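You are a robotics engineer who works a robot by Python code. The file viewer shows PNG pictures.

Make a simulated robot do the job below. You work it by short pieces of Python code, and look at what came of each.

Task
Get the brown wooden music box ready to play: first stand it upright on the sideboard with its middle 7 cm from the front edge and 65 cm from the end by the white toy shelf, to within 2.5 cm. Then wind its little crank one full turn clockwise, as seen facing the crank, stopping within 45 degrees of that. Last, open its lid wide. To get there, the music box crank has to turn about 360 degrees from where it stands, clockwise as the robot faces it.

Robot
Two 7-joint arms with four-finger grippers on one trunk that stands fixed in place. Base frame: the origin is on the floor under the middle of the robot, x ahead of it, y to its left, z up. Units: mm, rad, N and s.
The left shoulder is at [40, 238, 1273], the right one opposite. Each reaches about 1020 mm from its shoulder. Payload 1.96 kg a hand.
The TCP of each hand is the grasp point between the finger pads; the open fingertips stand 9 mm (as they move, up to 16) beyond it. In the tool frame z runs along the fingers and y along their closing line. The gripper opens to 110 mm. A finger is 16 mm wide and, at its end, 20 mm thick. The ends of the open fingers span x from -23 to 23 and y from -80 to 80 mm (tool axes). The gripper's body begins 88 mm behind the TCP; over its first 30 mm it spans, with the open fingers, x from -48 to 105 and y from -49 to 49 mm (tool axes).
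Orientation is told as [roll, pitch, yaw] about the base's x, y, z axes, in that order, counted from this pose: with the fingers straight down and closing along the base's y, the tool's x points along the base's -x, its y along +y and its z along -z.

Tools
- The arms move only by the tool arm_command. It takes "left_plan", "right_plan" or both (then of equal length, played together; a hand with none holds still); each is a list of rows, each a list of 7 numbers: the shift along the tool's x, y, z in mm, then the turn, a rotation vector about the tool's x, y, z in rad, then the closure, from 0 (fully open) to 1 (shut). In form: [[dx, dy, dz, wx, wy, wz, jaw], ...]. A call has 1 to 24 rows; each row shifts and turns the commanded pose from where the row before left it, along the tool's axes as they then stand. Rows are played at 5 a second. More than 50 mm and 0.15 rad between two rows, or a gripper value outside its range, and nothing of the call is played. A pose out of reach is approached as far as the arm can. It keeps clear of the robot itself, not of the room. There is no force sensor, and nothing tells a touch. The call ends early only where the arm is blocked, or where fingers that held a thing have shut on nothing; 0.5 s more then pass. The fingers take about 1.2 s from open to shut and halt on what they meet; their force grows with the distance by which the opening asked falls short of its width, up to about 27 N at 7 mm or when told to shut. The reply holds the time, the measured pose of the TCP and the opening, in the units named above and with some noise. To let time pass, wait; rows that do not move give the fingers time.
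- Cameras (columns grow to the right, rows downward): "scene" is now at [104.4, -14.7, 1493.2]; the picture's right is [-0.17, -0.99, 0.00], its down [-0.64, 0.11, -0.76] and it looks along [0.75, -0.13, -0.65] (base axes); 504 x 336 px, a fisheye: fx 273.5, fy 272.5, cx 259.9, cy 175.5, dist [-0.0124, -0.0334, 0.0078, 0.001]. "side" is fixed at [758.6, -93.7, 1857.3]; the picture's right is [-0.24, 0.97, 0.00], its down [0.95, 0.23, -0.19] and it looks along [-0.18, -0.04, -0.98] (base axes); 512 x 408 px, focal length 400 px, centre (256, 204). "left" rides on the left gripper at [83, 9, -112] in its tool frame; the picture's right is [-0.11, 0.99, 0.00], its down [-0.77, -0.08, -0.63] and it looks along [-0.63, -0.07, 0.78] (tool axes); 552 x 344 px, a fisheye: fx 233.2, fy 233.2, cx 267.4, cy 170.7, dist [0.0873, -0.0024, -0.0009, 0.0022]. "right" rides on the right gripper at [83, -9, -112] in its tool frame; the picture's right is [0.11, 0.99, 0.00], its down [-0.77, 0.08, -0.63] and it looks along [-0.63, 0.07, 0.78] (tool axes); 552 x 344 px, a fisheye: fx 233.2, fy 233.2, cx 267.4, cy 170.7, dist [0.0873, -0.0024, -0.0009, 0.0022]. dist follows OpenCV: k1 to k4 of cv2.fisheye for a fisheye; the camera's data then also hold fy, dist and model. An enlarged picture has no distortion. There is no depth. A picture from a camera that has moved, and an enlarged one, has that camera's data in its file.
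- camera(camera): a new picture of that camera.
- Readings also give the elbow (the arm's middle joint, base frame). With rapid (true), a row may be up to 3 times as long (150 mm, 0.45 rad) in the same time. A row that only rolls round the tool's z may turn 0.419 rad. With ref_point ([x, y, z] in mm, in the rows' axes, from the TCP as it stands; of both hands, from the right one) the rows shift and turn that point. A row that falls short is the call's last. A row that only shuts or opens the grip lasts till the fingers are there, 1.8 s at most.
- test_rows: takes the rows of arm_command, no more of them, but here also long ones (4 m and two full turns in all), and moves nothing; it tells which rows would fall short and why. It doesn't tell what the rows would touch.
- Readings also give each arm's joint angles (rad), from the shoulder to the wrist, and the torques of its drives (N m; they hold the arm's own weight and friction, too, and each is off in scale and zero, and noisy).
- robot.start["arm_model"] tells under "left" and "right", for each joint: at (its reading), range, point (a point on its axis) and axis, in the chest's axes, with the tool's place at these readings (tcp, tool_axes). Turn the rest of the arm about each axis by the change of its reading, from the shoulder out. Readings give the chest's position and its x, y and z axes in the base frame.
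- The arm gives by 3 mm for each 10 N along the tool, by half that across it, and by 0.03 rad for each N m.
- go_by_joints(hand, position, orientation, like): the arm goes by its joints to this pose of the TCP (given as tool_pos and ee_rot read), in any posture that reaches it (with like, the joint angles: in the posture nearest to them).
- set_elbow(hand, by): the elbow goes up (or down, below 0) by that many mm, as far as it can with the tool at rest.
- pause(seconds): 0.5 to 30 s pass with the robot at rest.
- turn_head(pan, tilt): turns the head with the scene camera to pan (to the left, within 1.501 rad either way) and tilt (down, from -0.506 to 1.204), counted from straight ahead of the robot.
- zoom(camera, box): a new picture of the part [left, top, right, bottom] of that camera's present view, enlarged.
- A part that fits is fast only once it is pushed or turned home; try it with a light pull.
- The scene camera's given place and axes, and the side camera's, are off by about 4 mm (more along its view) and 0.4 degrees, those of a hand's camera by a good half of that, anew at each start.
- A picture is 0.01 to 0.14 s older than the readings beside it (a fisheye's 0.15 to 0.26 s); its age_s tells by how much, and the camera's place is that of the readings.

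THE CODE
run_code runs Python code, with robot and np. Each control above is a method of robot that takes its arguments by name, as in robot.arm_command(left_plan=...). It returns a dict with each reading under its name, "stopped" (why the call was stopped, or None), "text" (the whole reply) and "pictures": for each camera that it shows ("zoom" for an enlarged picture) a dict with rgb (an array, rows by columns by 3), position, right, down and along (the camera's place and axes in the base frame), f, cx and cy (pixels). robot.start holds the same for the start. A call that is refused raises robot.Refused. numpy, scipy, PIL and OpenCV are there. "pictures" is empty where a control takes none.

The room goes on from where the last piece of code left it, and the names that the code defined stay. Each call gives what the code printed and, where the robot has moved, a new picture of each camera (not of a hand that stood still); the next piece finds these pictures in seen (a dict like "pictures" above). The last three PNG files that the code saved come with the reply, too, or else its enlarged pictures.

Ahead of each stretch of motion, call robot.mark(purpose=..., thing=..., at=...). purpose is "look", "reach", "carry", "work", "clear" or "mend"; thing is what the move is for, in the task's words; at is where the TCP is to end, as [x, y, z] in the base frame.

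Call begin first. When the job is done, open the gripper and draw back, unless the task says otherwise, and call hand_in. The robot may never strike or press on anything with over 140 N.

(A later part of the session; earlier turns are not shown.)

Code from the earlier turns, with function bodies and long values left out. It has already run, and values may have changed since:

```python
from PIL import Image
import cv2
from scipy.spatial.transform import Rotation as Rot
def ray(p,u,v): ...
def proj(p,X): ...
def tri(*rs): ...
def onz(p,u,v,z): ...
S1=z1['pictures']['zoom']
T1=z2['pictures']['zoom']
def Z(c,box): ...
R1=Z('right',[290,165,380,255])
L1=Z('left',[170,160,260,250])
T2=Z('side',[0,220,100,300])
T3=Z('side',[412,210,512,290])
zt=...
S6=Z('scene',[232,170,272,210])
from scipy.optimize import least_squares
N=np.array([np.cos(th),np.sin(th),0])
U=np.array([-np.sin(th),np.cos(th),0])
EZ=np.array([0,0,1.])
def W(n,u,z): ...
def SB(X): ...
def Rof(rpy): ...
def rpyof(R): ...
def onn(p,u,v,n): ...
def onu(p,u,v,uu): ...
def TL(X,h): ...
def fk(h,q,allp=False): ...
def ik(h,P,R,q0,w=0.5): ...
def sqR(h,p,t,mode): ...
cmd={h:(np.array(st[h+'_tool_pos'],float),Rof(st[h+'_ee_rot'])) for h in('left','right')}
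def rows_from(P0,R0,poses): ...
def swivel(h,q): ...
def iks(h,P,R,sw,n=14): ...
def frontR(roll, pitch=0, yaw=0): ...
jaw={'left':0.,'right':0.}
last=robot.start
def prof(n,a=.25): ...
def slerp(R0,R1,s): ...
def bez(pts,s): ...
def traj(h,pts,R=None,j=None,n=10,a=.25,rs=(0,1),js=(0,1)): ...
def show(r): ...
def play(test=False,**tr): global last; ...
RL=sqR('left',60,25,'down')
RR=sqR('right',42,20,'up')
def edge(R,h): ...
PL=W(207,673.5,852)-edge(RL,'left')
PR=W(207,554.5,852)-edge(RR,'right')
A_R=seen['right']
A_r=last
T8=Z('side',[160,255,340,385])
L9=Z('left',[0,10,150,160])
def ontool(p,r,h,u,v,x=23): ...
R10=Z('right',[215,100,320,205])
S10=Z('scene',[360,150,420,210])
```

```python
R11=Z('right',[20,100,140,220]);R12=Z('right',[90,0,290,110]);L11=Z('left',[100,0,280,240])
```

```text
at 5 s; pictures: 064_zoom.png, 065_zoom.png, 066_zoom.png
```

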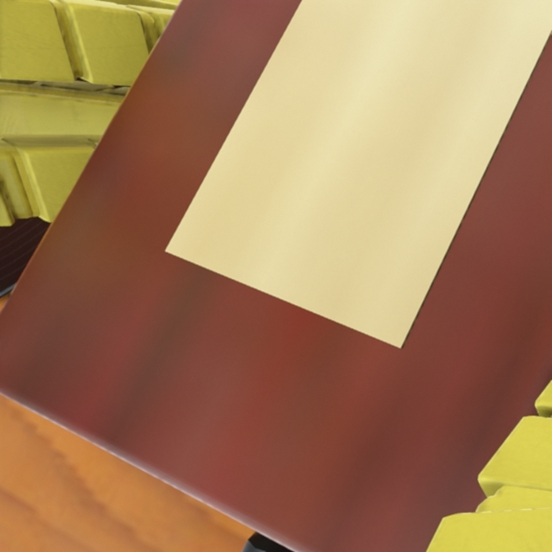

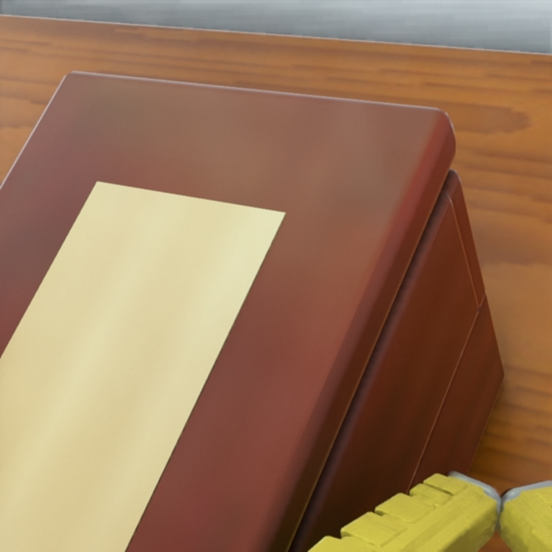

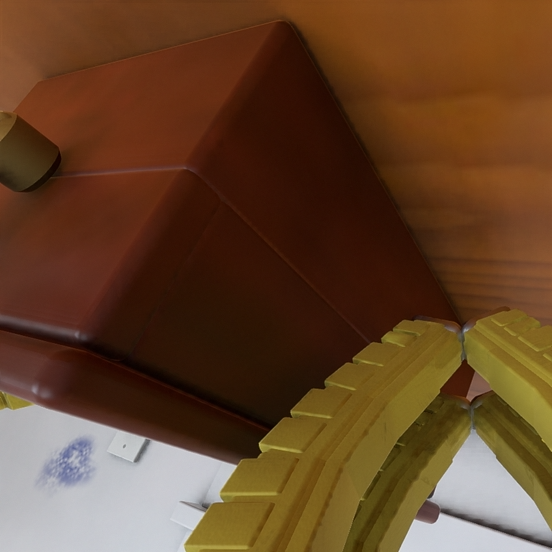

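```python
CAM={'S':0,'T':1,'R':2,'L':3}
def corr(p,c):
    B=np.stack([p['right'],p['down'],p['along']],1);B2=B@Rot.from_rotvec(c[3:]).as_matrix()
    q=dict(p);q['position']=p['position']+B@c[:3];q['right'],q['down'],q['along']=B2.T;return q
names=['n','u','z','yaw','L','Wd','H','ov','pl','pw','seam','kn','kz','ku','lt']
x0=np.array([210,614,800,0,88,59.5,99,6,50,30,46,125,76,0,9.])
def bp(b,k):
    L,w,H=b['L'],b['Wd'],b['H']
    if k=='knob': v=(-b['kn'],b['ku'],b['kz'])
    elif k=='hub': v=(-L,0,b['seam']-1)
    elif isinstance(k,str):
        sn=-1 if k[1]=='F' else 1;su=1 if k[2]=='L' else -1
        v={'p':(sn*b['pl'],su*b['pw'],H+.3),'b':(sn*(L-.7),su*(w-.7),.7),'s':(sn*(L-.7),su*(w-.7),b['seam']),'l':(sn*(L-.8),su*(w-.8)+(b['ov'] if su>0 else 0),H-.8)}[k[0]]
    else: v=k
    c,s=np.cos(b['yaw']),np.sin(b['yaw'])
    return W(b['n']+c*v[0]-s*v[1],b['u']+s*v[0]+c*v[1],b['z']+v[2])
obs=[('S',S1,dict(pBL=(148,155),pBR=(238,131),pFR=(302,223),pFL=(206,249),knob=(307,345),bFL=(190,426),bFR=(369,369),lBR=(259,94),lBL=(77,139),bBL=(99,257))),
('T',T1,dict(pBL=(303,309),pBR=(209,310),pFR=(207.5,149),pFL=(300,147),knob=(252.5,32.5),lFR=(163.5,90),lBR=(164.5,372),lFL=(351.5,87.5),lBL=(360,369))),
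('R',R1,dict(bFL=(329,56),bFR=(95,102),lBR=(166,455),pFR=(196,286),pBR=(215,410),knob=(237,126))),
('L',L1,dict(bFL=(275,63),lBR=(247,497),lBL=(453,431),bBL=(457,278),pBR=(248,447),pFL=(222,287),pBL=(350,412),sFL=(254,129))),
('R',R11,dict(pFL=(165,251),pFR=(401,348))),
('R',R12,dict(pBL=(97,181),pBR=(285,212),lBL=(69,72),lBR=(444,110),bBR=(503,374),sBR=(485,300))),
('L',L9,dict(bFL=(451,314),bFR=(294,351),sFL=(390,411))),
('L',L11,dict(bFL=(286,20),bFR=(40,81),sFL=(190,168)))]
def res(x):
    b=dict(zip(names,x));cs=x[len(names):].reshape(4,6);o=[]
    for c,p,d in obs:
        q=corr(p,cs[CAM[c]])
        for k,uv in d.items():
            X=bp(b,k);sig=np.hypot(1.0,p['f']*.6/np.linalg.norm(X-p['position']))
            o+=list((proj(q,X)[0]-uv)/sig)
    for i in range(4):
        s=1 if i<2 else .6
        o+=list(cs[i]/(s*np.array([2.5,2.5,4,.004,.004,.004])))
    return np.array(o)
s=least_squares(res,np.r_[x0,np.zeros(24)],x_scale='jac')
B0=dict(zip(names,s.x));CS=s.x[len(names):].reshape(4,6)
print({k:round(float(v),3) for k,v in B0.items()});print(CS,s.cost,np.abs(s.fun).max())
print(np.sqrt(np.diag(np.linalg.inv(s.jac.T@s.jac)))[:15])
cc=lambda p,c:corr(p,CS[CAM[c]])
zt=B0['z']-1.5
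print('corner',SB(onz(cc(T2,'T'),85,136,zt)),SB(onz(cc(S10,'S'),260,215,zt)),'edge',SB(onz(cc(T2,'T'),511,127,zt)),SB(onz(cc(T3,'T'),0,146,zt)),SB(onz(cc(T3,'T'),511,138,zt)),SB(onz(cc(T2,'T'),62,407,zt)))
for pt in[(267,128),(243,120),(235,120),(222,127),(205,139),(172,161),(140,190),(121,218),(103,262),(98,285)]: print(pt,ontool(cc(A_R,'R'),A_r,'right',*pt))
```

```text
{'n': 209.636, 'u': 612.096, 'z': 803.006, 'yaw': -0.005, 'L': 85.976, 'Wd': 58.951, 'H': 101.672, 'ov': 6.156, 'pl': 49.887, 'pw': 29.848, 'seam': 46.303, 'kn': 123.46, 'kz': 77.188, 'ku': -0.5, 'lt': 9453.426}
[[ 0.174 -1.55  -4.399  0.005  0.002 -0.   ]
 [-0.607  1.928  8.083 -0.001 -0.001  0.002]
 [ 0.456 -0.253  0.214  0.002  0.002 -0.003]
 [-1.862 -0.154  1.858 -0.002 -0.003  0.001]] 47.55325478975321 4.363617818183343
Traceback (most recent call last):
  File "code16", line 40, in <module>
    print(np.sqrt(np.diag(np.linalg.inv(s.jac.T@s.jac)))[:15])
                          ~~~~~~~~~~~~~^^^^^^^^^^^^^^^
numpy.linalg.LinAlgError: Singular matrix
at 5 s; pictures: none, as the robot has not moved
```

```python
i=0
for c,p,d in obs:
    for k in d: 
        if np.abs(s.fun[i:i+2]).max()>1.5: print(c,k,s.fun[i:i+2])
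        i+=2
cc=lambda p,c:corr(p,CS[CAM[c]])
zt=B0['z']-1.5
print('corner',SB(onz(cc(T2,'T'),85,136,zt)),SB(onz(cc(S10,'S'),260,215,zt)),'edge',SB(onz(cc(T2,'T'),511,127,zt)),SB(onz(cc(T3,'T'),0,146,zt)),SB(onz(cc(T3,'T'),511,138,zt)),SB(onz(cc(T2,'T'),62,407,zt)))
for pt in[(267,128),(243,120),(235,120),(222,127),(205,139),(172,161),(140,190),(121,218),(103,262),(98,285)]: print(pt,ontool(cc(A_R,'R'),A_r,'right',*pt))
for pt in[(277,182),(145,104),(120,108),(52,152),(25,158),(415,130),(445,141),(490,175),(535,207),(270,245),(200,238),(350,250)]: print(pt,ontool(cc(R10,'R'),A_r,'right',*pt))
print(tri(ray(cc(R10,'R'),277,180),ray(cc(T8,'T'),140,236)))
X=tri(ray(cc(R10,'R'),277,180),ray(cc(T8,'T'),140,236))[0];print(Rof(A_r['right_ee_rot']).T@(X-A_r['right_tool_pos']))
```

```text
T lFR [0.268 2.099]
T lFL [0.419 1.63 ]
T lBL [-0.648 -1.502]
R bFR [ 0.251 -2.033]
L lBR [-1.608 -0.456]
L sFL [ 0.47  -1.858]
R lBR [0.418 2.077]
R sBR [ 0.368 -4.364]
L bFR [-1.5    2.115]
corner [  1.555   5.014 801.506] [ -0.573   0.466 801.506] edge [  1.581 223.153 801.506] [   2.478 1038.297  801.506] [   3.946 1301.011  801.506] [136.8     5.843 801.506]
(267, 128) [23.    -3.232 -0.321]
(243, 120) [ 23.    -16.646   6.447]
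(235, 120) [ 23.    -21.019   5.621]
(222, 127) [ 23.    -26.785  -3.526]
(205, 139) [ 23.    -32.931 -16.504]
(172, 161) [ 23.    -43.057 -35.466]
(140, 190) [ 23.    -49.64  -53.964]
(121, 218) [ 23.    -51.034 -67.518]
(103, 262) [ 23.    -49.771 -83.88 ]
(98, 285) [ 23.    -48.209 -90.83 ]
(277, 182) [23.    -2.836 -5.929]
(145, 104) [ 23.    -17.287   8.215]
(120, 108) [ 23.    -19.847   6.692]
(52, 152) [ 23.   -25.53  -4.27]
(25, 158) [ 23.    -27.934  -5.985]
(415, 130) [23.    12.569  8.464]
(445, 141) [23.    15.731  6.555]
(490, 175) [23.    19.798 -0.149]
(535, 207) [23.    23.639 -5.958]
(270, 245) [ 23.     -3.503 -17.672]
(200, 238) [ 23.    -10.008 -17.585]
(350, 250) [ 23.      4.013 -17.259]
(array([ 898.268, -175.024,  871.142]), [0.3, 0.3])
[19.724 -2.247  0.771]
at 5 s; pictures: none, as the robot has not moved
```

```python
def sync(r,hs=('left','right')):
    for h in hs: cmd[h]=(np.array(r[h+'_tool_pos'],float),Rof(r[h+'_ee_rot']))
sync(last)
RL=sqR('left',60,38,'down');RR=sqR('right',36,29,'up')
PL=W(201,671+15.5-2.5,850);PR=W(203,553-21.5+2.5,848)
robot.mark(purpose='reach',thing='brown wooden music box',at=list(map(float,PR)))
r=play(left=traj('left',[PL+8*U,PL],RL,1,8,.3),right=traj('right',[PR-8*U,PR],RR,1,8,.3))
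T8b=Z('side',[160,255,340,385])
```

```text
left_plan 8 max step 5.7 0.04
right_plan 8 max step 4.4 0.033
stopped None t 7.1
left SB [201.4 688.8 848.6] err [ 0.4  4.8 -1.4] [-0.002  0.001  0.005] w 0.2 
   q [1.14, 0.19, -1.428, 0.874, -2.021, 0.611, -2.571] 
   tq [36.42, -10.68, 8.79, 6.38, 0.65, -1.51, 0.13]
right SB [201.  531.4 849.1] err [-2.  -2.6  1.1] [-0.004 -0.    -0.007] w 0.0 
   q [0.979, 0.227, -0.613, 0.513, -1.778, 0.932, -1.178] 
   tq [39.05, -4.91, 0.5, 8.84, 1.01, 1.16, -0.06]
at 7 s; pictures: scene, right, left, side, 069_zoom.png
```

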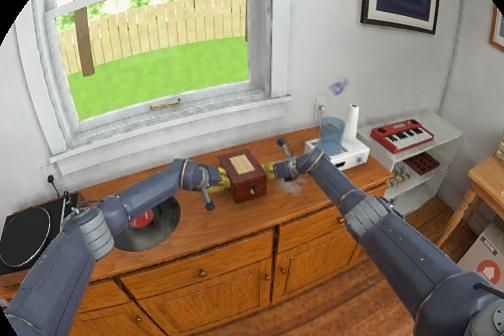

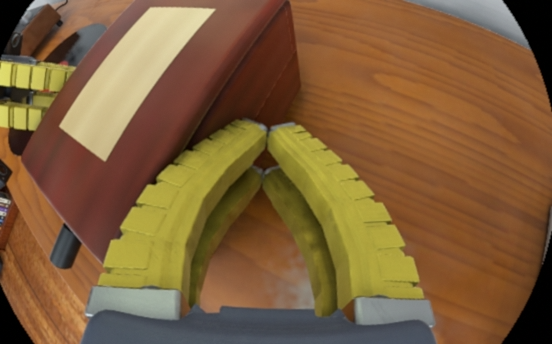

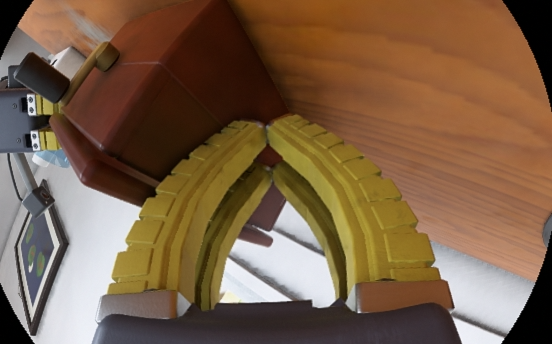

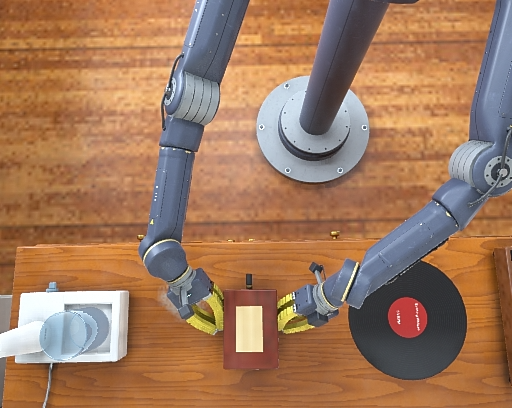

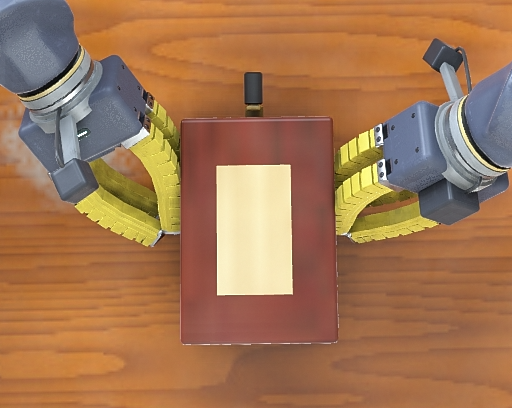

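```python
PL2=PL-2*U;PR2=PR+2*U;D=-136*N+41.7*U
robot.mark(purpose='carry',thing='brown wooden music box',at=list(map(float,PR2+D)))
offs=[bez([0*D,13*EZ,D*.25+14*EZ],s) for s in prof(7,.3)]
r=play(left=[(PL-U,RL,1),(PL2,RL,1)]+[(PL2+o,RL,1) for o in offs],right=[(PR+U,RR,1),(PR2,RR,1)]+[(PR2+o,RR,1) for o in offs])
T8c=Z('side',[160,235,340,365]);S9c=Z('scene',[195,130,305,220])
```

```text
left_plan 9 max step 10.4 0.0
right_plan 9 max step 10.4 0.0
stopped None t 9.4
left SB [167.2 700.6 860. ] err [ 0.2  8.2 -4. ] [0.006 0.002 0.004] w 0.2 
   q [1.141, 0.284, -1.466, 1.112, -2.246, 0.658, -2.304] 
   tq [38.89, -12.06, 12.62, 6.97, 0.47, -2.8, 0.22]
right SB [166.7 541.  860.6] err [-2.3 -5.4 -1.4] [-0.006  0.001 -0.006] w 0.0 
   q [0.85, 0.339, -0.637, 0.887, -1.929, 0.913, -0.874] 
   tq [41.51, -5.89, 2.27, 11.79, 1.88, 0.67, 0.01]
at 9 s; pictures: scene, right, left, side, 073_zoom.png, 074_zoom.png
```

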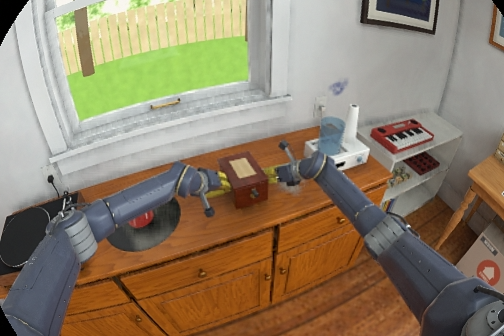

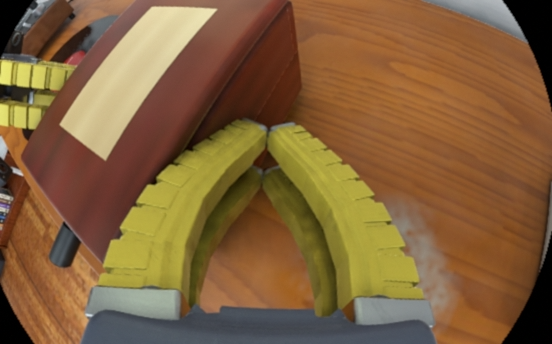

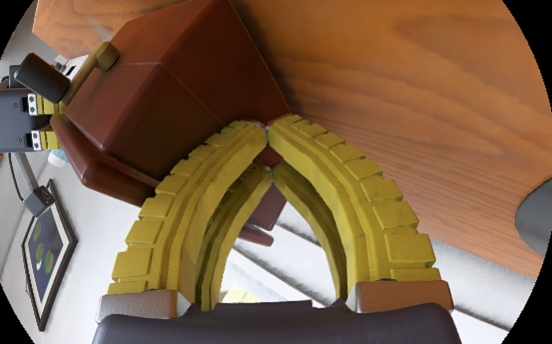

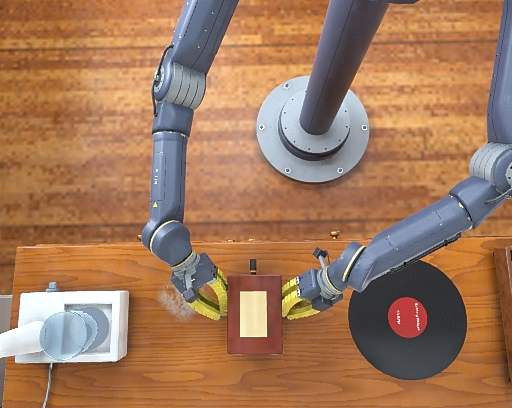

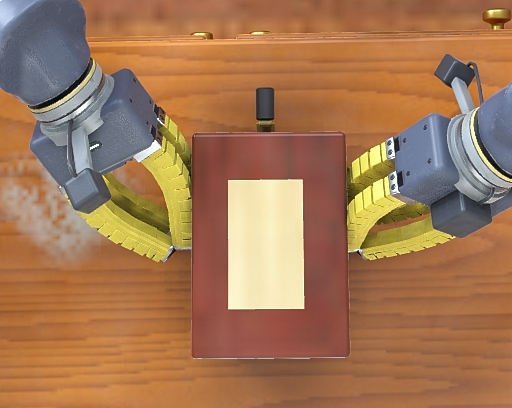

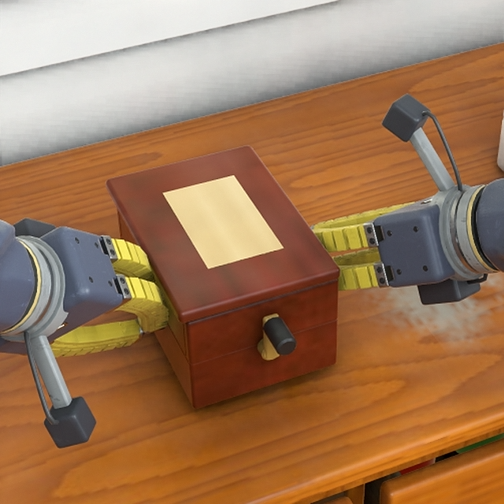

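```python
offs=[bez([D*.25+14*EZ,D*.8+16*EZ,D+18*EZ,D+0*EZ],s) for s in prof(12,.35)]
r=play(left=[(PL2+o,RL,1) for o in offs],right=[(PR2+o,RR,1) for o in offs])
T12=Z('side',[200,205,330,325]);S12=Z('scene',[210,155,290,235])
```

```text
left_plan 12 max step 19.2 0.0
right_plan 12 max step 19.2 0.0
stopped None t 12.1
left SB [ 66.1 731.3 849.7] err [ 1.1  7.6 -0.3] [ 0.002 -0.002  0.007] w 0.2 
   q [1.025, 0.436, -1.44, 1.543, -2.69, 0.824, -1.963] 
   tq [28.87, -10.08, 11.24, 7.04, 0.18, -2.52, 0.19]
right SB [ 65.2 573.3 848.8] err [-1.8 -4.4  0.8] [-0.003 -0.004 -0.005] w 0.0 
   q [0.614, 0.506, -0.656, 1.382, -2.103, 0.845, -0.513] 
   tq [29.08, -3.64, 0.94, 10.55, 1.67, 0.61, -0.02]
at 12 s; pictures: scene, right, left, side, 078_zoom.png, 079_zoom.png
```

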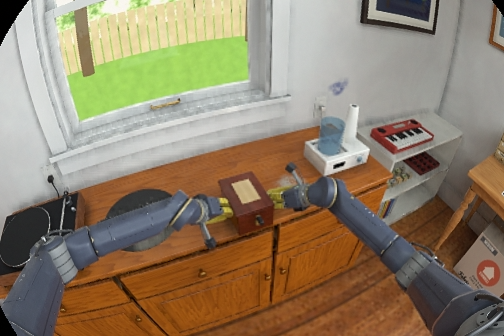

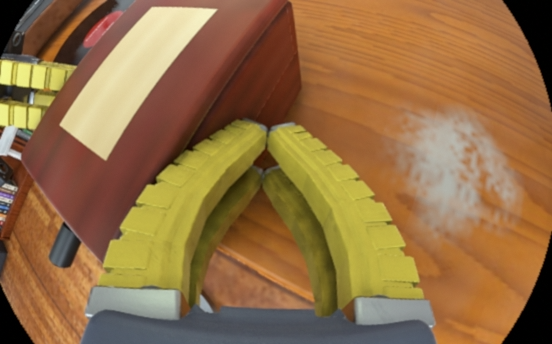

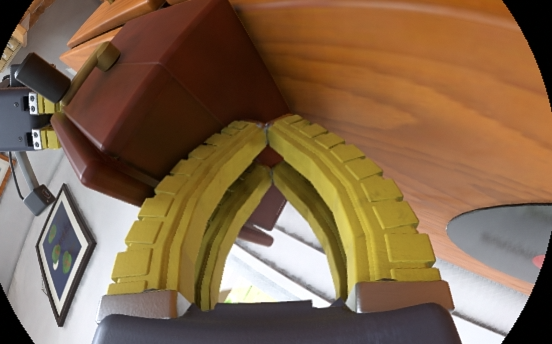

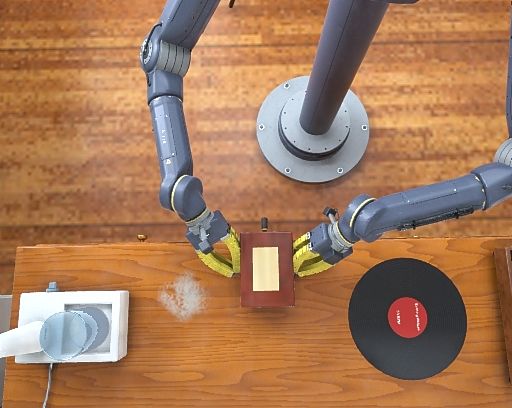

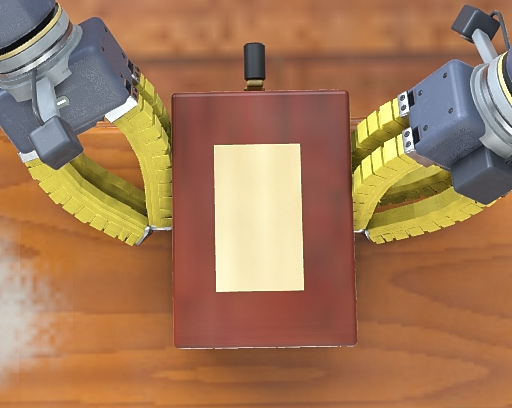

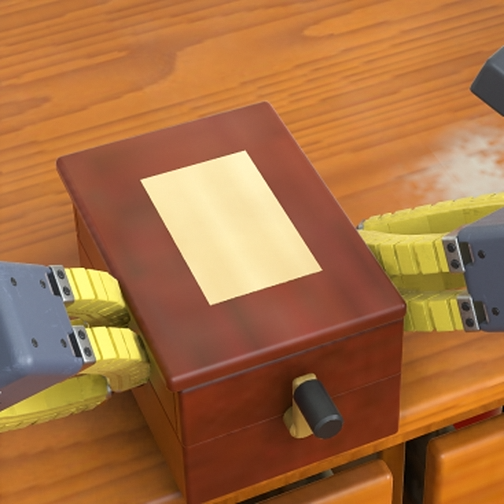

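```python
def fitbox(ob,b0,free=('n','u','yaw')):
    def f(x):
        b=dict(b0);b.update(zip(free,x));o=[]
        for c,p,d in ob:
            q=cc(p,c)
            for k,uv in d.items():
                X=bp(b,k);o+=list((proj(q,X)[0]-uv)/np.hypot(1.0,p['f']*.6/np.linalg.norm(X-p['position'])))
        return np.array(o)
    s=least_squares(f,[b0[k] for k in free]);b=dict(b0);b.update(zip(free,s.x));print(dict(zip(free,s.x.round(3))),s.cost);return b
B1=fitbox([('T',T12,dict(pFR=(214,145),pFL=(300,143.5),pBR=(216.5,292),pBL=(304,290.5))),('S',S12,dict(pBL=(140,180),pBR=(246,150),pFR=(322,270),pFL=(210,305)))],B0,('n','u','yaw','z'))
RLh=sqR('left',88,20,'down');F0=frontR(0)
def mk():
    l=traj('left',[W(65,775,850),W(63,775,950),W(60,700,975),W(58,660,955),W(58,660,914.5)],RLh,1,22,.25,rs=(.25,.9))
    r=traj('right',[W(55,535,850),W(-60,520,860),W(-140,560,865),W(-125,653,865),W(-80,653,865)],F0,.6,22,.25,rs=(.2,.9),js=(.5,1))
    return l,r
l,rr=mk()
for a,b in zip(l,rr): print(SB(a[0]).round(),SB(b[0]).round())
play(test=True,left=l,right=rr)
ex=[(W(-38,653,865),F0,.8),(W(-38,622,834),F0,.8),(W(-38,653,803),F0,.8),(W(-38,684,834),F0,.8),(W(-70,653,865),F0,.8),(W(0,730,900),frontR(-np.pi/2),.8),(W(0,690,1000),frontR(-.8),.8),(W(0,560,1030),frontR(.25),.8)]
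play(test=True,left=l[1::2]+[l[-1]]*5+[(W(60,900,1050),RLh,1)]*3,right=rr[1::2]+ex)
```

```text
{'n': np.float64(75.235), 'u': np.float64(651.781), 'yaw': np.float64(-0.006), 'z': np.float64(801.736)} 0.9925379654133178
[ 65. 725. 850.] [ 67. 577. 848.]
[ 65. 729. 850.] [ 65. 573. 848.]
[ 65. 735. 852.] [ 62. 568. 849.]
[ 65. 742. 857.] [ 55. 561. 849.]
[ 65. 749. 865.] [ 43. 554. 851.]
[ 64. 753. 877.] [ 25. 548. 852.]
[ 64. 754. 891.] [  5. 545. 854.]
[ 63. 752. 905.] [-16. 545. 856.]
[ 63. 746. 918.] [-37. 547. 857.]
[ 62. 738. 929.] [-56. 553. 859.]
[ 61. 728. 939.] [-74. 562. 861.]
[ 61. 717. 946.] [-88. 572. 862.]
[ 60. 706. 950.] [-99. 585. 863.]
[ 60. 694. 951.] [-107.  599.  864.]
[ 59. 684. 949.] [-110.  613.  864.]
[ 59. 674. 945.] [-109.  627.  865.]
[ 58. 667. 938.] [-104.  639.  865.]
[ 58. 663. 931.] [-97. 647. 865.]
[ 58. 661. 924.] [-90. 651. 865.]
[ 58. 660. 919.] [-85. 653. 865.]
[ 58. 660. 916.] [-81. 653. 865.]
[ 58. 660. 914.] [-80. 653. 865.]
left_plan 22 max step 14.3 0.054
right_plan 22 max step 21.2 0.069
every row is in reach
left_plan 19 max step 275.6 0.108
right_plan 19 max step 133.4 1.571
right hand would fall short: row 17, 18, 19 (row 17: the arm would meet the robot's body; short by 46.0 mm and 0.663 rad; another posture of the arm reaches the last pose)
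at 12 s; pictures: scene, side
```

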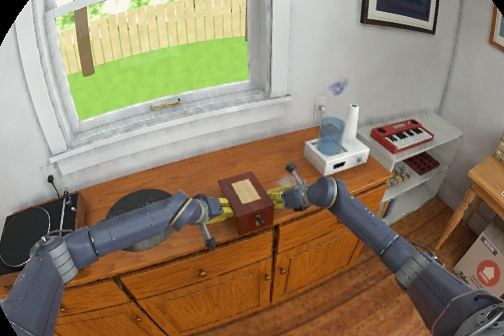

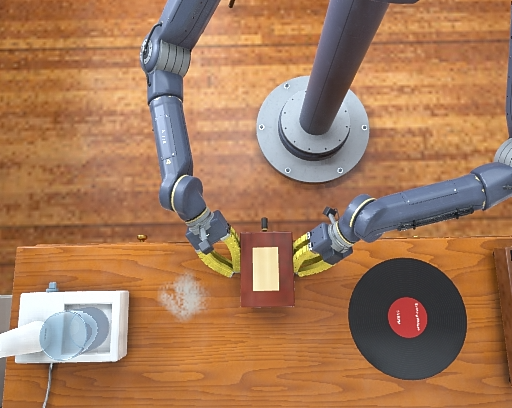

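```python
robot.mark(purpose='reach',thing='music box crank',at=list(map(float,W(-36,652,865))))
r=play(left=l,right=rr)
T13=Z('side',[200,170,330,290]);R13=Z('right',[180,0,360,180])
```

```text
left_plan 22 max step 14.3 0.054
right_plan 22 max step 21.2 0.069
stopped None t 16.8
left SB [ 57.  660.4 917.2] err [-1.   0.4  2.7] [-0.     0.001 -0.001] w 0.2 
   q [1.332, 0.141, -1.525, 1.138, -2.086, 1.344, -2.292] 
   tq [31.19, -0.34, 7.27, 0.0, -0.3, 0.08, 0.04]
right SB [-82.3 656.  864.3] err [-2.3  3.  -0.7] [ 0.    -0.007 -0.004] w 42.8 
   q [-0.138, -0.059, -0.117, 1.885, -2.546, 0.274, -0.796] 
   tq [10.77, -3.51, -2.21, 9.52, 0.01, -0.4, 0.05]
at 17 s; pictures: scene, right, left, side, 086_zoom.png, 087_zoom.png
```

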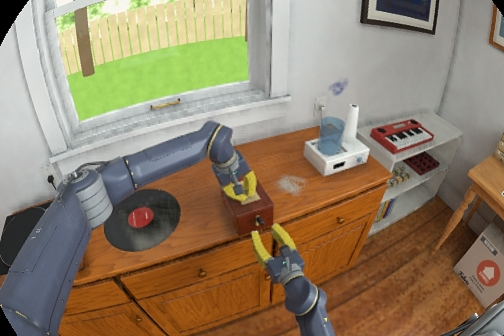

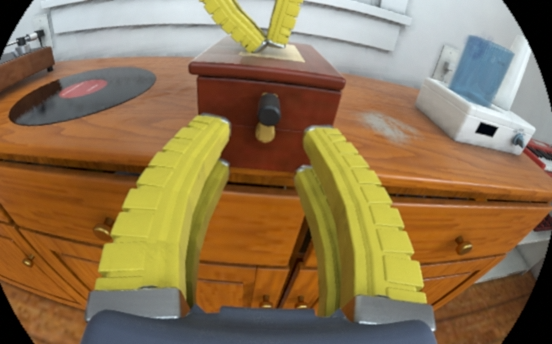

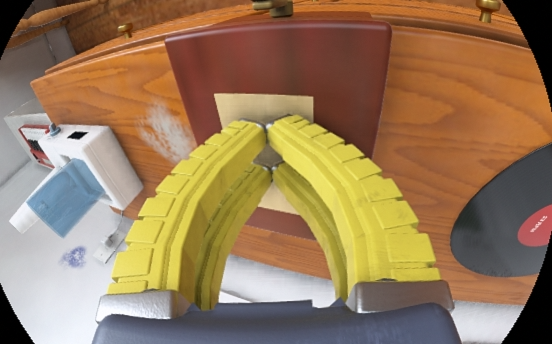

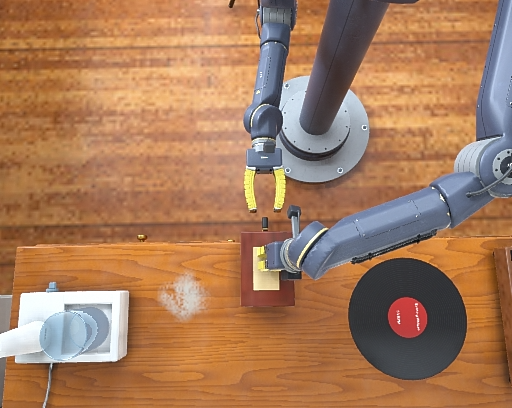

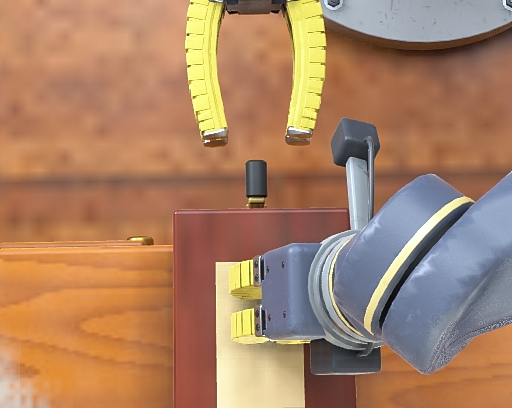

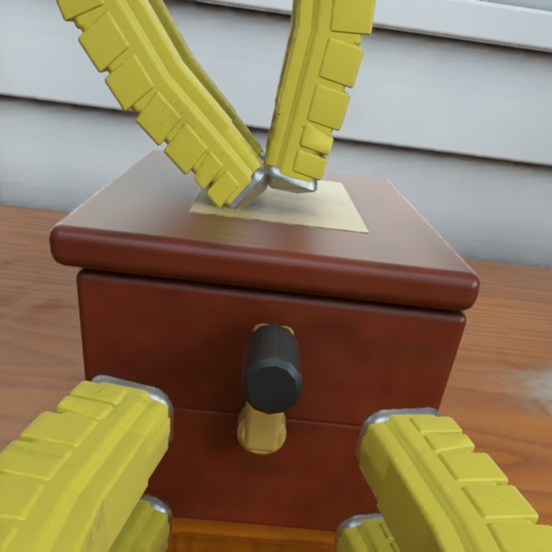

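```python
C_r=last
R14=Z('right',[222,75,314,167]);T14=Z('side',[222,185,307,253]);L14=Z('left',[225,0,325,40])
```

```text
at 17 s; pictures: 089_zoom.png, 090_zoom.png, 091_zoom.png
```

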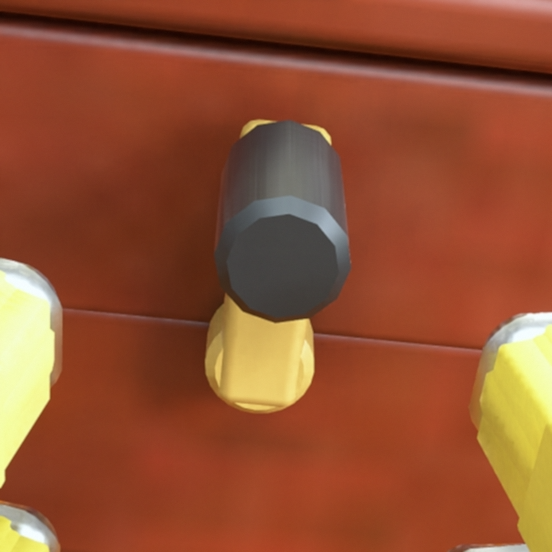

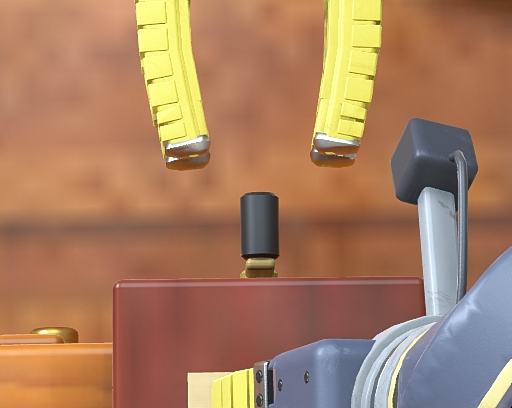

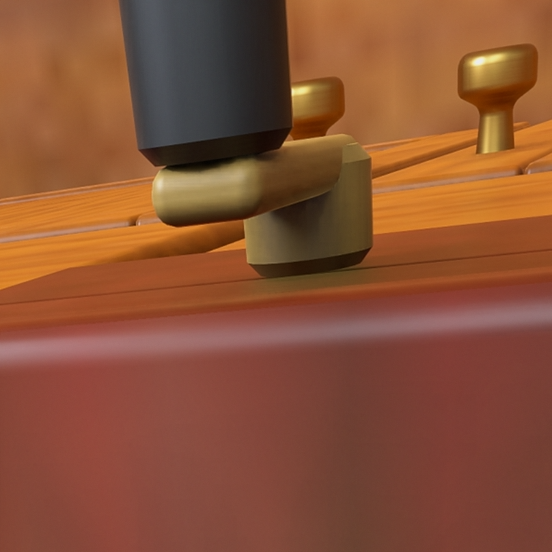

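```python
Rc,Tc,Lc=cc(R14,'R'),cc(T14,'T'),cc(L14,'L')
K,e=tri(ray(Rc,283,264),ray(Tc,259,193));print('knob end',SB(K),e)
K2,e=tri(ray(Rc,281,176),ray(Tc,260,256),ray(Lc,214,140));print('knob base',SB(K2),e)
Hb,e=tri(ray(Rc,260,362),ray(Lc,306,165));print('hub',SB(Hb),e)
for n_ in(-20,-21,-22,-23): print(n_,SB(onn(Rc,260,362,n_)),SB(onn(Rc,281,176,n_-3)))
print('diam',135/Rc['f']*np.linalg.norm(K-Rc['position']),108/Rc['f']*np.linalg.norm(Hb-Rc['position']))
print('lid front',SB(onz(Tc,113,280,902)),SB(onz(Tc,424,276,902)),'arm',SB(onz(Tc,260,259,882)),SB(onz(Tc,260,269,882)))
print('tips',SB(onz(Tc,210,150,885)),SB(onz(Tc,168,157,885)),SB(onz(Tc,311,147,885)),SB(onz(Tc,355,154,885)))
R13c=cc(R13,'R')
for pt in[(76,270),(466,313),(50,248),(480,292),(60,262),(60,226),(180,410),(350,425)]: print(pt,SB(onn(R13c,*pt,-10.5)))
```

```text
knob end [-50.726 654.314 876.856] [0.3, 0.3]
knob base [-25.917 653.576 877.911] [1.2, 1.3, 1.8]
hub [-23.496 653.59  848.673] [0.8, 0.8]
-20 [-20.    654.184 846.41 ] [-23.    654.583 876.405]
-21 [-21.    654.241 846.972] [-24.    654.639 876.801]
-22 [-22.    654.298 847.533] [-25.    654.695 877.197]
-23 [-23.    654.355 848.094] [-26.    654.751 877.593]
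diam 16.20764558301522 15.995159763184168
lid front [-13.172 594.637 902.   ] [-12.142 717.878 902.   ] arm [-22.883 653.565 882.   ] [-18.809 653.461 882.   ]
tips [-67.62  634.263 885.   ] [-65.092 617.099 885.   ] [-67.982 675.442 885.   ] [-64.705 693.273 885.   ]
(76, 270) [-10.5   713.903 888.856]
(466, 313) [-10.5   595.397 889.469]
(50, 248) [-10.5   720.826 894.149]
(480, 292) [-10.5   593.208 896.06 ]
(60, 262) [-10.5   718.356 890.594]
(60, 226) [-10.5   717.362 900.355]
(180, 410) [-10.5   682.45  846.441]
(350, 425) [-10.5   623.278 847.202]
at 17 s; pictures: none, as the robot has not moved
```

```python
sync(last,('right',))
G=W(-40.5,655.5,862.5)
robot.mark(purpose='reach',thing='music box crank',at=list(map(float,G)))
t1=traj('right',[W(-60,655.5,862.5),G],F0,.78,6,.35)
r=play(right=t1+[(G,F0,.885)])
R15=Z('right',[207,70,327,190]);T15=Z('side',[222,185,307,253])
```

```text
right_plan 7 max step 10.9 0.002
stopped None t 18.8
left SB [ 57.1 660.5 917.2] err [-0.9  0.5  2.7] [-0.     0.001 -0.001] w 0.2 
   q [1.332, 0.141, -1.527, 1.136, -2.086, 1.344, -2.292] 
   tq [30.95, -0.54, 7.73, 0.04, -0.44, 0.03, 0.03]
right SB [-39.8 655.4 862.5] err [ 0.7 -0.1  0. ] [0.    0.003 0.004] w 15.5 
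   q [-0.045, -0.084, -0.108, 1.794, -2.557, 0.297, -0.806] 
   tq [13.32, -3.76, -2.44, 9.67, 0.1, -0.43, 0.04]
at 19 s; pictures: scene, right, side, 094_zoom.png, 095_zoom.png
```

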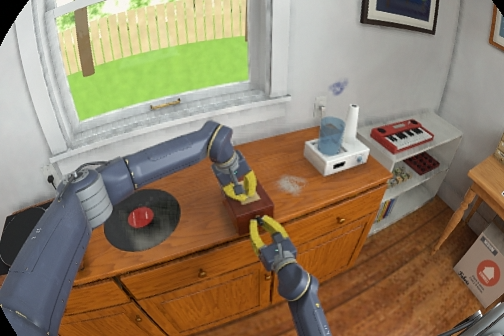

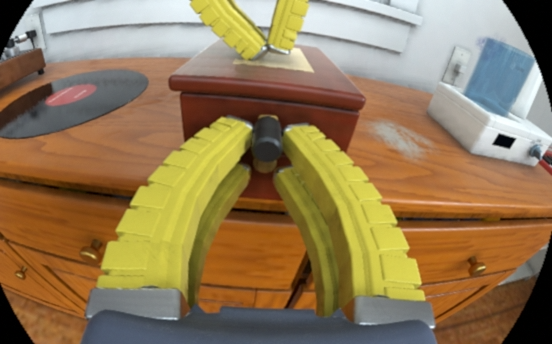

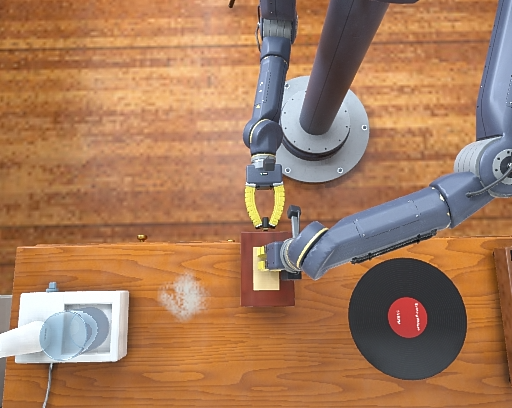

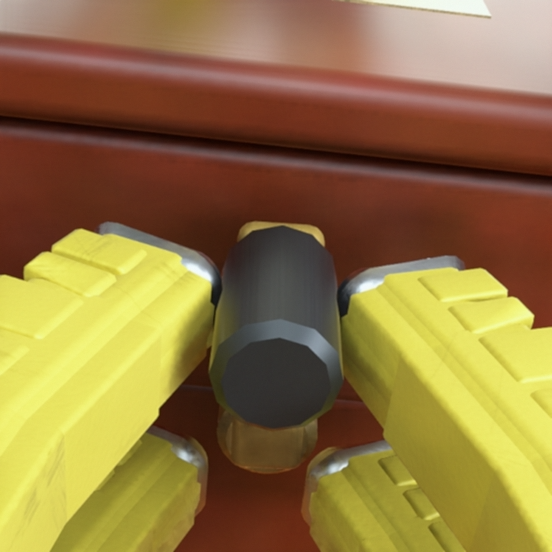

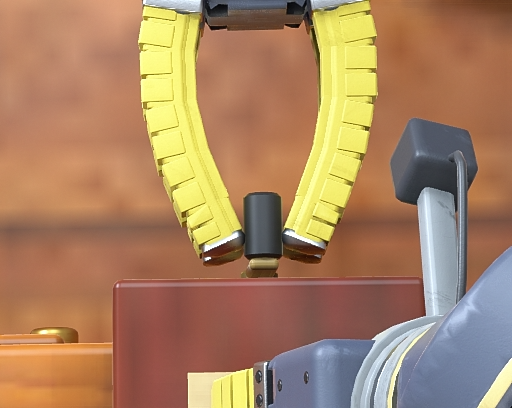

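```python
def crank(a):
    a=np.radians(a);return (W(-40.5-2*min(1,a/.6),655.4-30*np.sin(a),832.6+30*np.cos(a)),F0,.885)
robot.mark(purpose='work',thing='music box crank',at=list(map(float,crank(360)[0])))
r=play(right=[crank(45*s) for s in prof(5,.3)])
R16=Z('right',[207,70,327,190]);T16=Z('side',[222,185,307,253])
```

```text
right_plan 5 max step 6.8 0.0
stopped None t 20.3
left SB [ 57.1 660.5 917.2] err [-0.9  0.5  2.7] [-0.     0.001 -0.001] w 0.2 
   q [1.332, 0.141, -1.527, 1.136, -2.086, 1.344, -2.292] 
   tq [30.61, -0.08, 7.6, -0.09, -0.46, -0.02, 0.11]
right SB [-41.2 633.9 852. ] err [ 1.3 -0.3 -1.8] [0.001 0.005 0.003] w 14.8 
   q [-0.035, -0.023, -0.117, 1.766, -2.492, 0.258, -0.792] 
   tq [13.47, -1.59, -1.19, 9.27, 0.09, -0.63, 0.05]
at 20 s; pictures: scene, right, side, 099_zoom.png, 100_zoom.png
```

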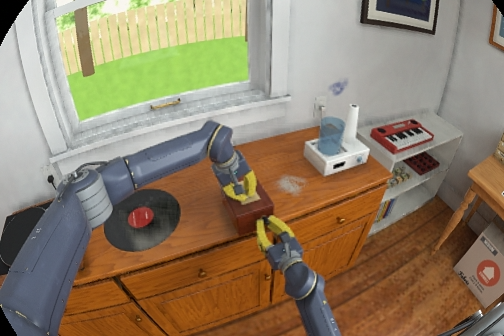

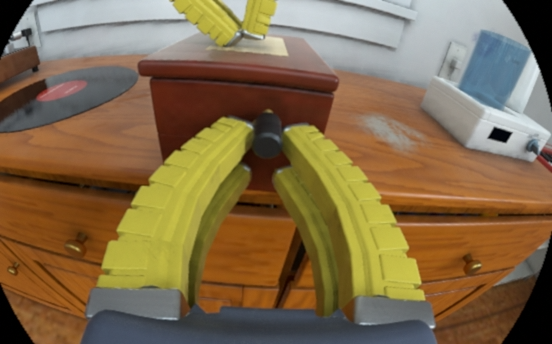

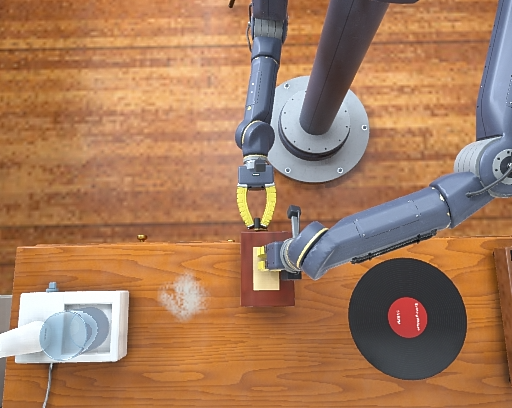

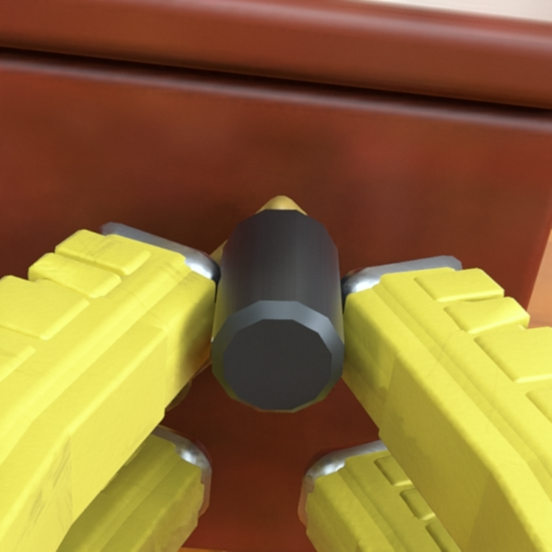

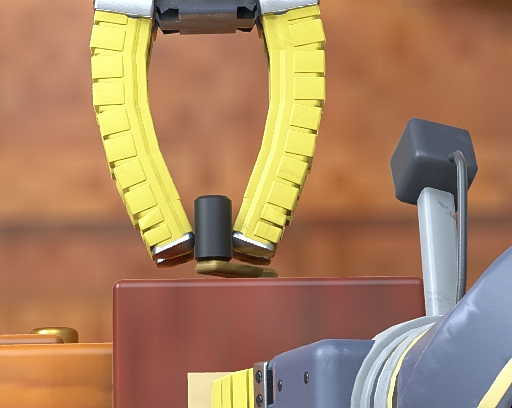

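```python
im=np.hstack([cv2.resize(np.clip(p['rgb'][y:y+160,200:360].astype(float)*2.2,0,255).astype(np.uint8),None,fx=3,fy=3,interpolation=cv2.INTER_CUBIC) for p,y in((R15,295),(R16,277))])
Image.fromarray(im).save('cmp.png')
print(SB(onn(cc(R15,'R'),275,381,-50.6)),SB(onn(cc(R16,'R'),278,362,-50.6)))
HUB=W(-42,654.2,847.7)
def rollabout(P,R,c,deg):
    Q=Rot.from_rotvec(N*np.radians(deg)).as_matrix();return c+Q@(P-c),Q@R
P45,R45=cmd['right']
for tot in(315,290,260,230):
    play(test=True,right=[(*rollabout(P45,R45,HUB,tot*k/24),.885) for k in range(1,25)])
```

```text
[-50.6   656.015 876.094] [-50.6   635.916 869.755]
right_plan 24 max step 4.8 0.229
right hand would fall short: row 11, 18, 19, 20, 21, 22, 23, 24 (row 11: the arm would meet the robot's body; short by 1.0 mm and 0.052 rad; another posture of the arm reaches the last pose)
right_plan 24 max step 4.4 0.211
right hand would fall short: row 13, 20, 21, 22, 23, 24 (row 13: the arm would meet the robot's body; short by 1.0 mm and 0.052 rad; another posture of the arm reaches the last pose)
right_plan 24 max step 4.0 0.189
right hand would fall short: row 22, 23, 24 (row 22: the arm would meet the robot's body; short by 4.0 mm and 0.175 rad; another posture of the arm reaches the last pose)
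right_plan 24 max step 3.5 0.167
every row is in reach
at 20 s; pictures: scene, side, cmp.png
```

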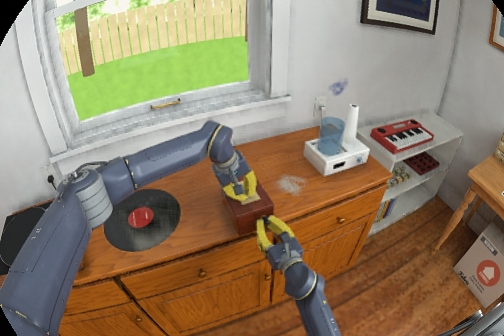

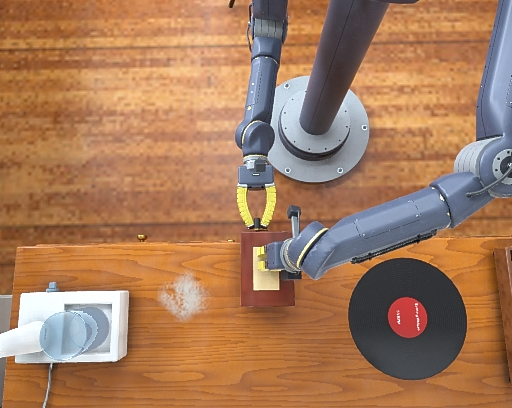

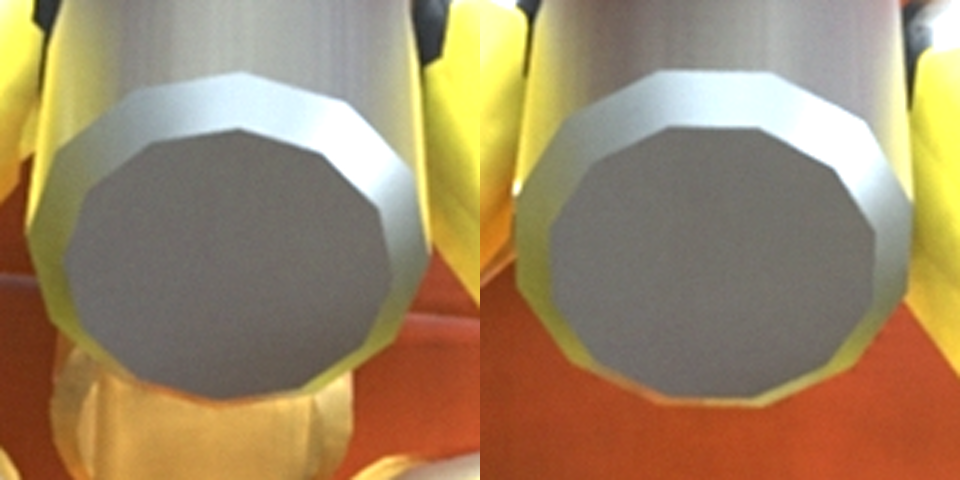

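```python
cmd['right']=(np.array(last['right_tool_pos'],float),F0)
HUB=W(-42,654.2,847.4)
P45,R45=cmd['right']
robot.mark(purpose='work',thing='music box crank',at=list(map(float,rollabout(P45,R45,HUB,142)[0])))
r=play(right=[(*rollabout(P45,R45,HUB,142*s),.885) for s in prof(20,.15)])
if r: R17=Z('right',[187,50,347,210]);T17=Z('side',[222,185,307,253])
```

```text
right_plan 20 max step 3.0 0.146
stopped None t 25.0
left SB [ 57.1 660.5 917.2] err [-0.9  0.5  2.7] [-0.     0.001 -0.001] w 0.2 
   q [1.332, 0.141, -1.527, 1.136, -2.086, 1.344, -2.292] 
   tq [30.98, -0.56, 7.3, -0.04, -0.49, 0.05, 0.11]
right SB [-42.  667.9 832.3] err [-0.8  0.5  1. ] [-0.003  0.007 -0.002] w 15.2 
   q [-0.061, -0.143, -0.068, 1.717, -2.227, 0.271, 1.29] 
   tq [15.83, -4.07, -2.5, 11.14, 0.26, -0.63, -0.04]
at 25 s; pictures: scene, right, side, 109_zoom.png, 110_zoom.png
```

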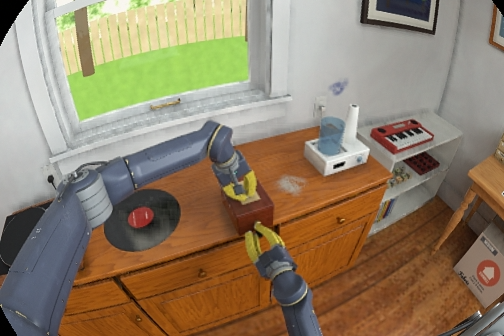

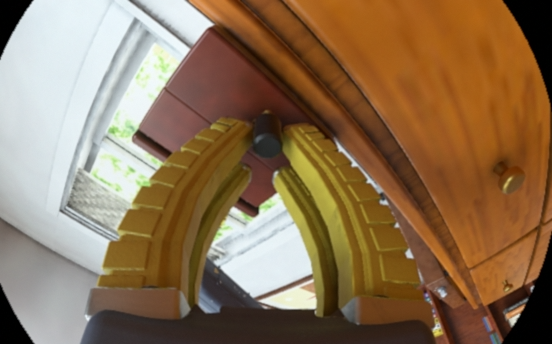

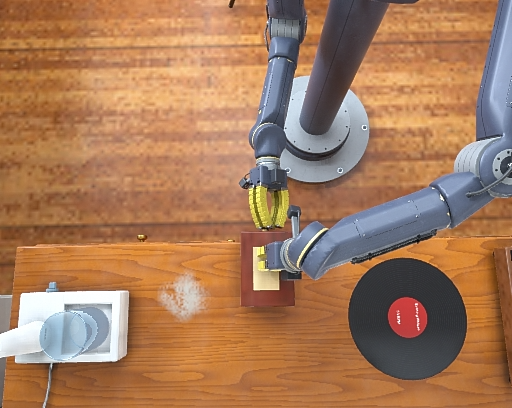

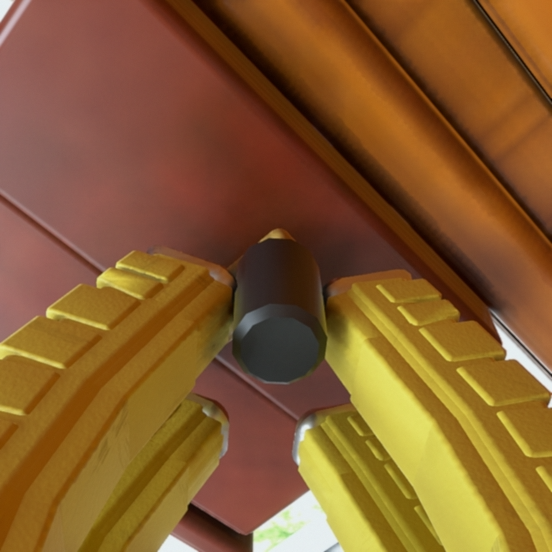

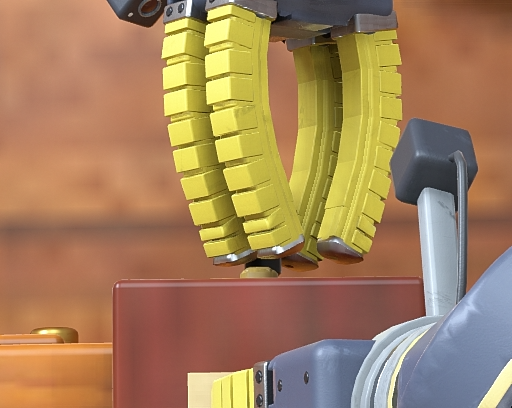

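```python
print('knob',SB(onn(cc(R17,'R'),278,349,-51)))
KB=W(-42,654.2,817.8)
def knobpose(Kp,roll,n_):
    R=frontR(np.radians(roll));k=SB(Kp)
    return W(n_,k[1],k[2])-R@np.array([15,-1.,0]),R
P_a,R_a=cmd['right']
seq=[(P_a,R_a,.79)]
for s_ in prof(15,.1):
    P,R=knobpose(KB,142-112*s_,-44+2*max(0,(s_-.8)/.2));w_=min(1,s_/.15)
    seq.append((P*w_+(1-w_)*rollabout(P_a,R_a,KB,-112*s_)[0],R,.79))
seq.append((seq[-1][0],seq[-1][1],.885))
play(test=True,right=seq)
wind=[(*rollabout(seq[-1][0],seq[-1][1],HUB,180*s_),.885) for s_ in prof(24,.11)]
play(test=True,right=seq[4::4]+wind[1::2])
HG=W(55,595,892)
for p in(90,75):
  for t0 in(75,65):
    L=[(W(55,720,940),sqR('left',p,45,'down'),.8),(W(55,745,897),sqR('left',p,t0,'down'),.8),(W(55,725,897),sqR('left',p,t0,'down'),.8)]
    for a in(20,40,60,80,95,110): L.append((rollabout(W(55,712,897),np.eye(3),HG,a)[0],sqR('left',p,t0+(12-t0)*a/110,'down'),.8))
    print(p,t0);play(test=True,left=L)
```

```text
knob [-51.    655.588 818.775]
right_plan 17 max step 2.9 0.145
every row is in reach
right_plan 16 max step 12.8 0.579
right hand would fall short: row 9 (row 9: the arm would meet the robot's body; short by 4.0 mm and 0.087 rad; another posture of the arm reaches the last pose)
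90 75
left_plan 9 max step 65.3 0.524
left hand would fall short: row 3 (row 3: joint 7 at its end (1 is at the shoulder); short by 17.0 mm and 0.017 rad; another posture of the arm reaches the last pose)
90 65
left_plan 9 max step 65.3 0.438
every row is in reach
75 75
left_plan 9 max step 65.3 0.524
every row is in reach
75 65
left_plan 9 max step 65.3 0.491
every row is in reach
at 25 s; pictures: scene, side
```

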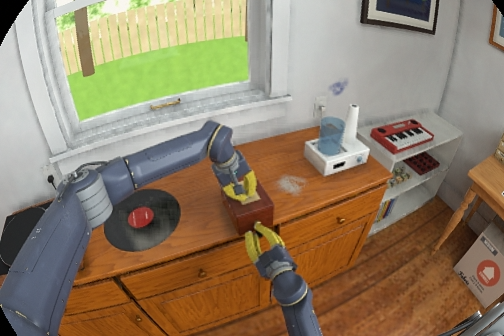

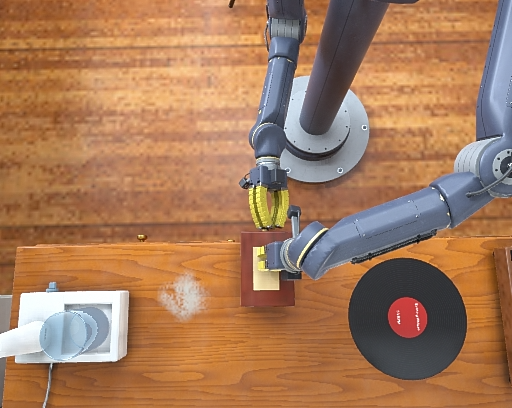

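```python
def kp(a,roll,n_,yaw):
    R=frontR(np.radians(roll),0,np.radians(yaw));a=np.radians(a)
    return W(n_,654.4-29.3*np.sin(a),847.5+29.3*np.cos(a))+8*N-R@np.array([15,-1.,8]),R
for yaw in(0,2,4,6):
    ps=[(*kp(181,r_,-43,yaw),.8) for r_ in(100,60,30)]+[(*kp(181+180*k/21,30+180*k/21,-43,yaw),.885) for k in range(1,22)]
    print(yaw);play(test=True,right=ps)
```

```text
0
right_plan 24 max step 11.9 0.733
every row is in reach
2
right_plan 24 max step 11.9 0.734
right hand would fall short: row 14 (row 14: the arm would meet the robot's body; short by 6.0 mm and 0.157 rad; another posture of the arm reaches the last pose)
4
right_plan 24 max step 12.0 0.736
right hand would fall short: row 14 (row 14: the arm would meet the robot's body; short by 4.0 mm and 0.105 rad; another posture of the arm reaches the last pose)
6
right_plan 24 max step 12.0 0.74
every row is in reach
at 25 s; pictures: scene, side
```

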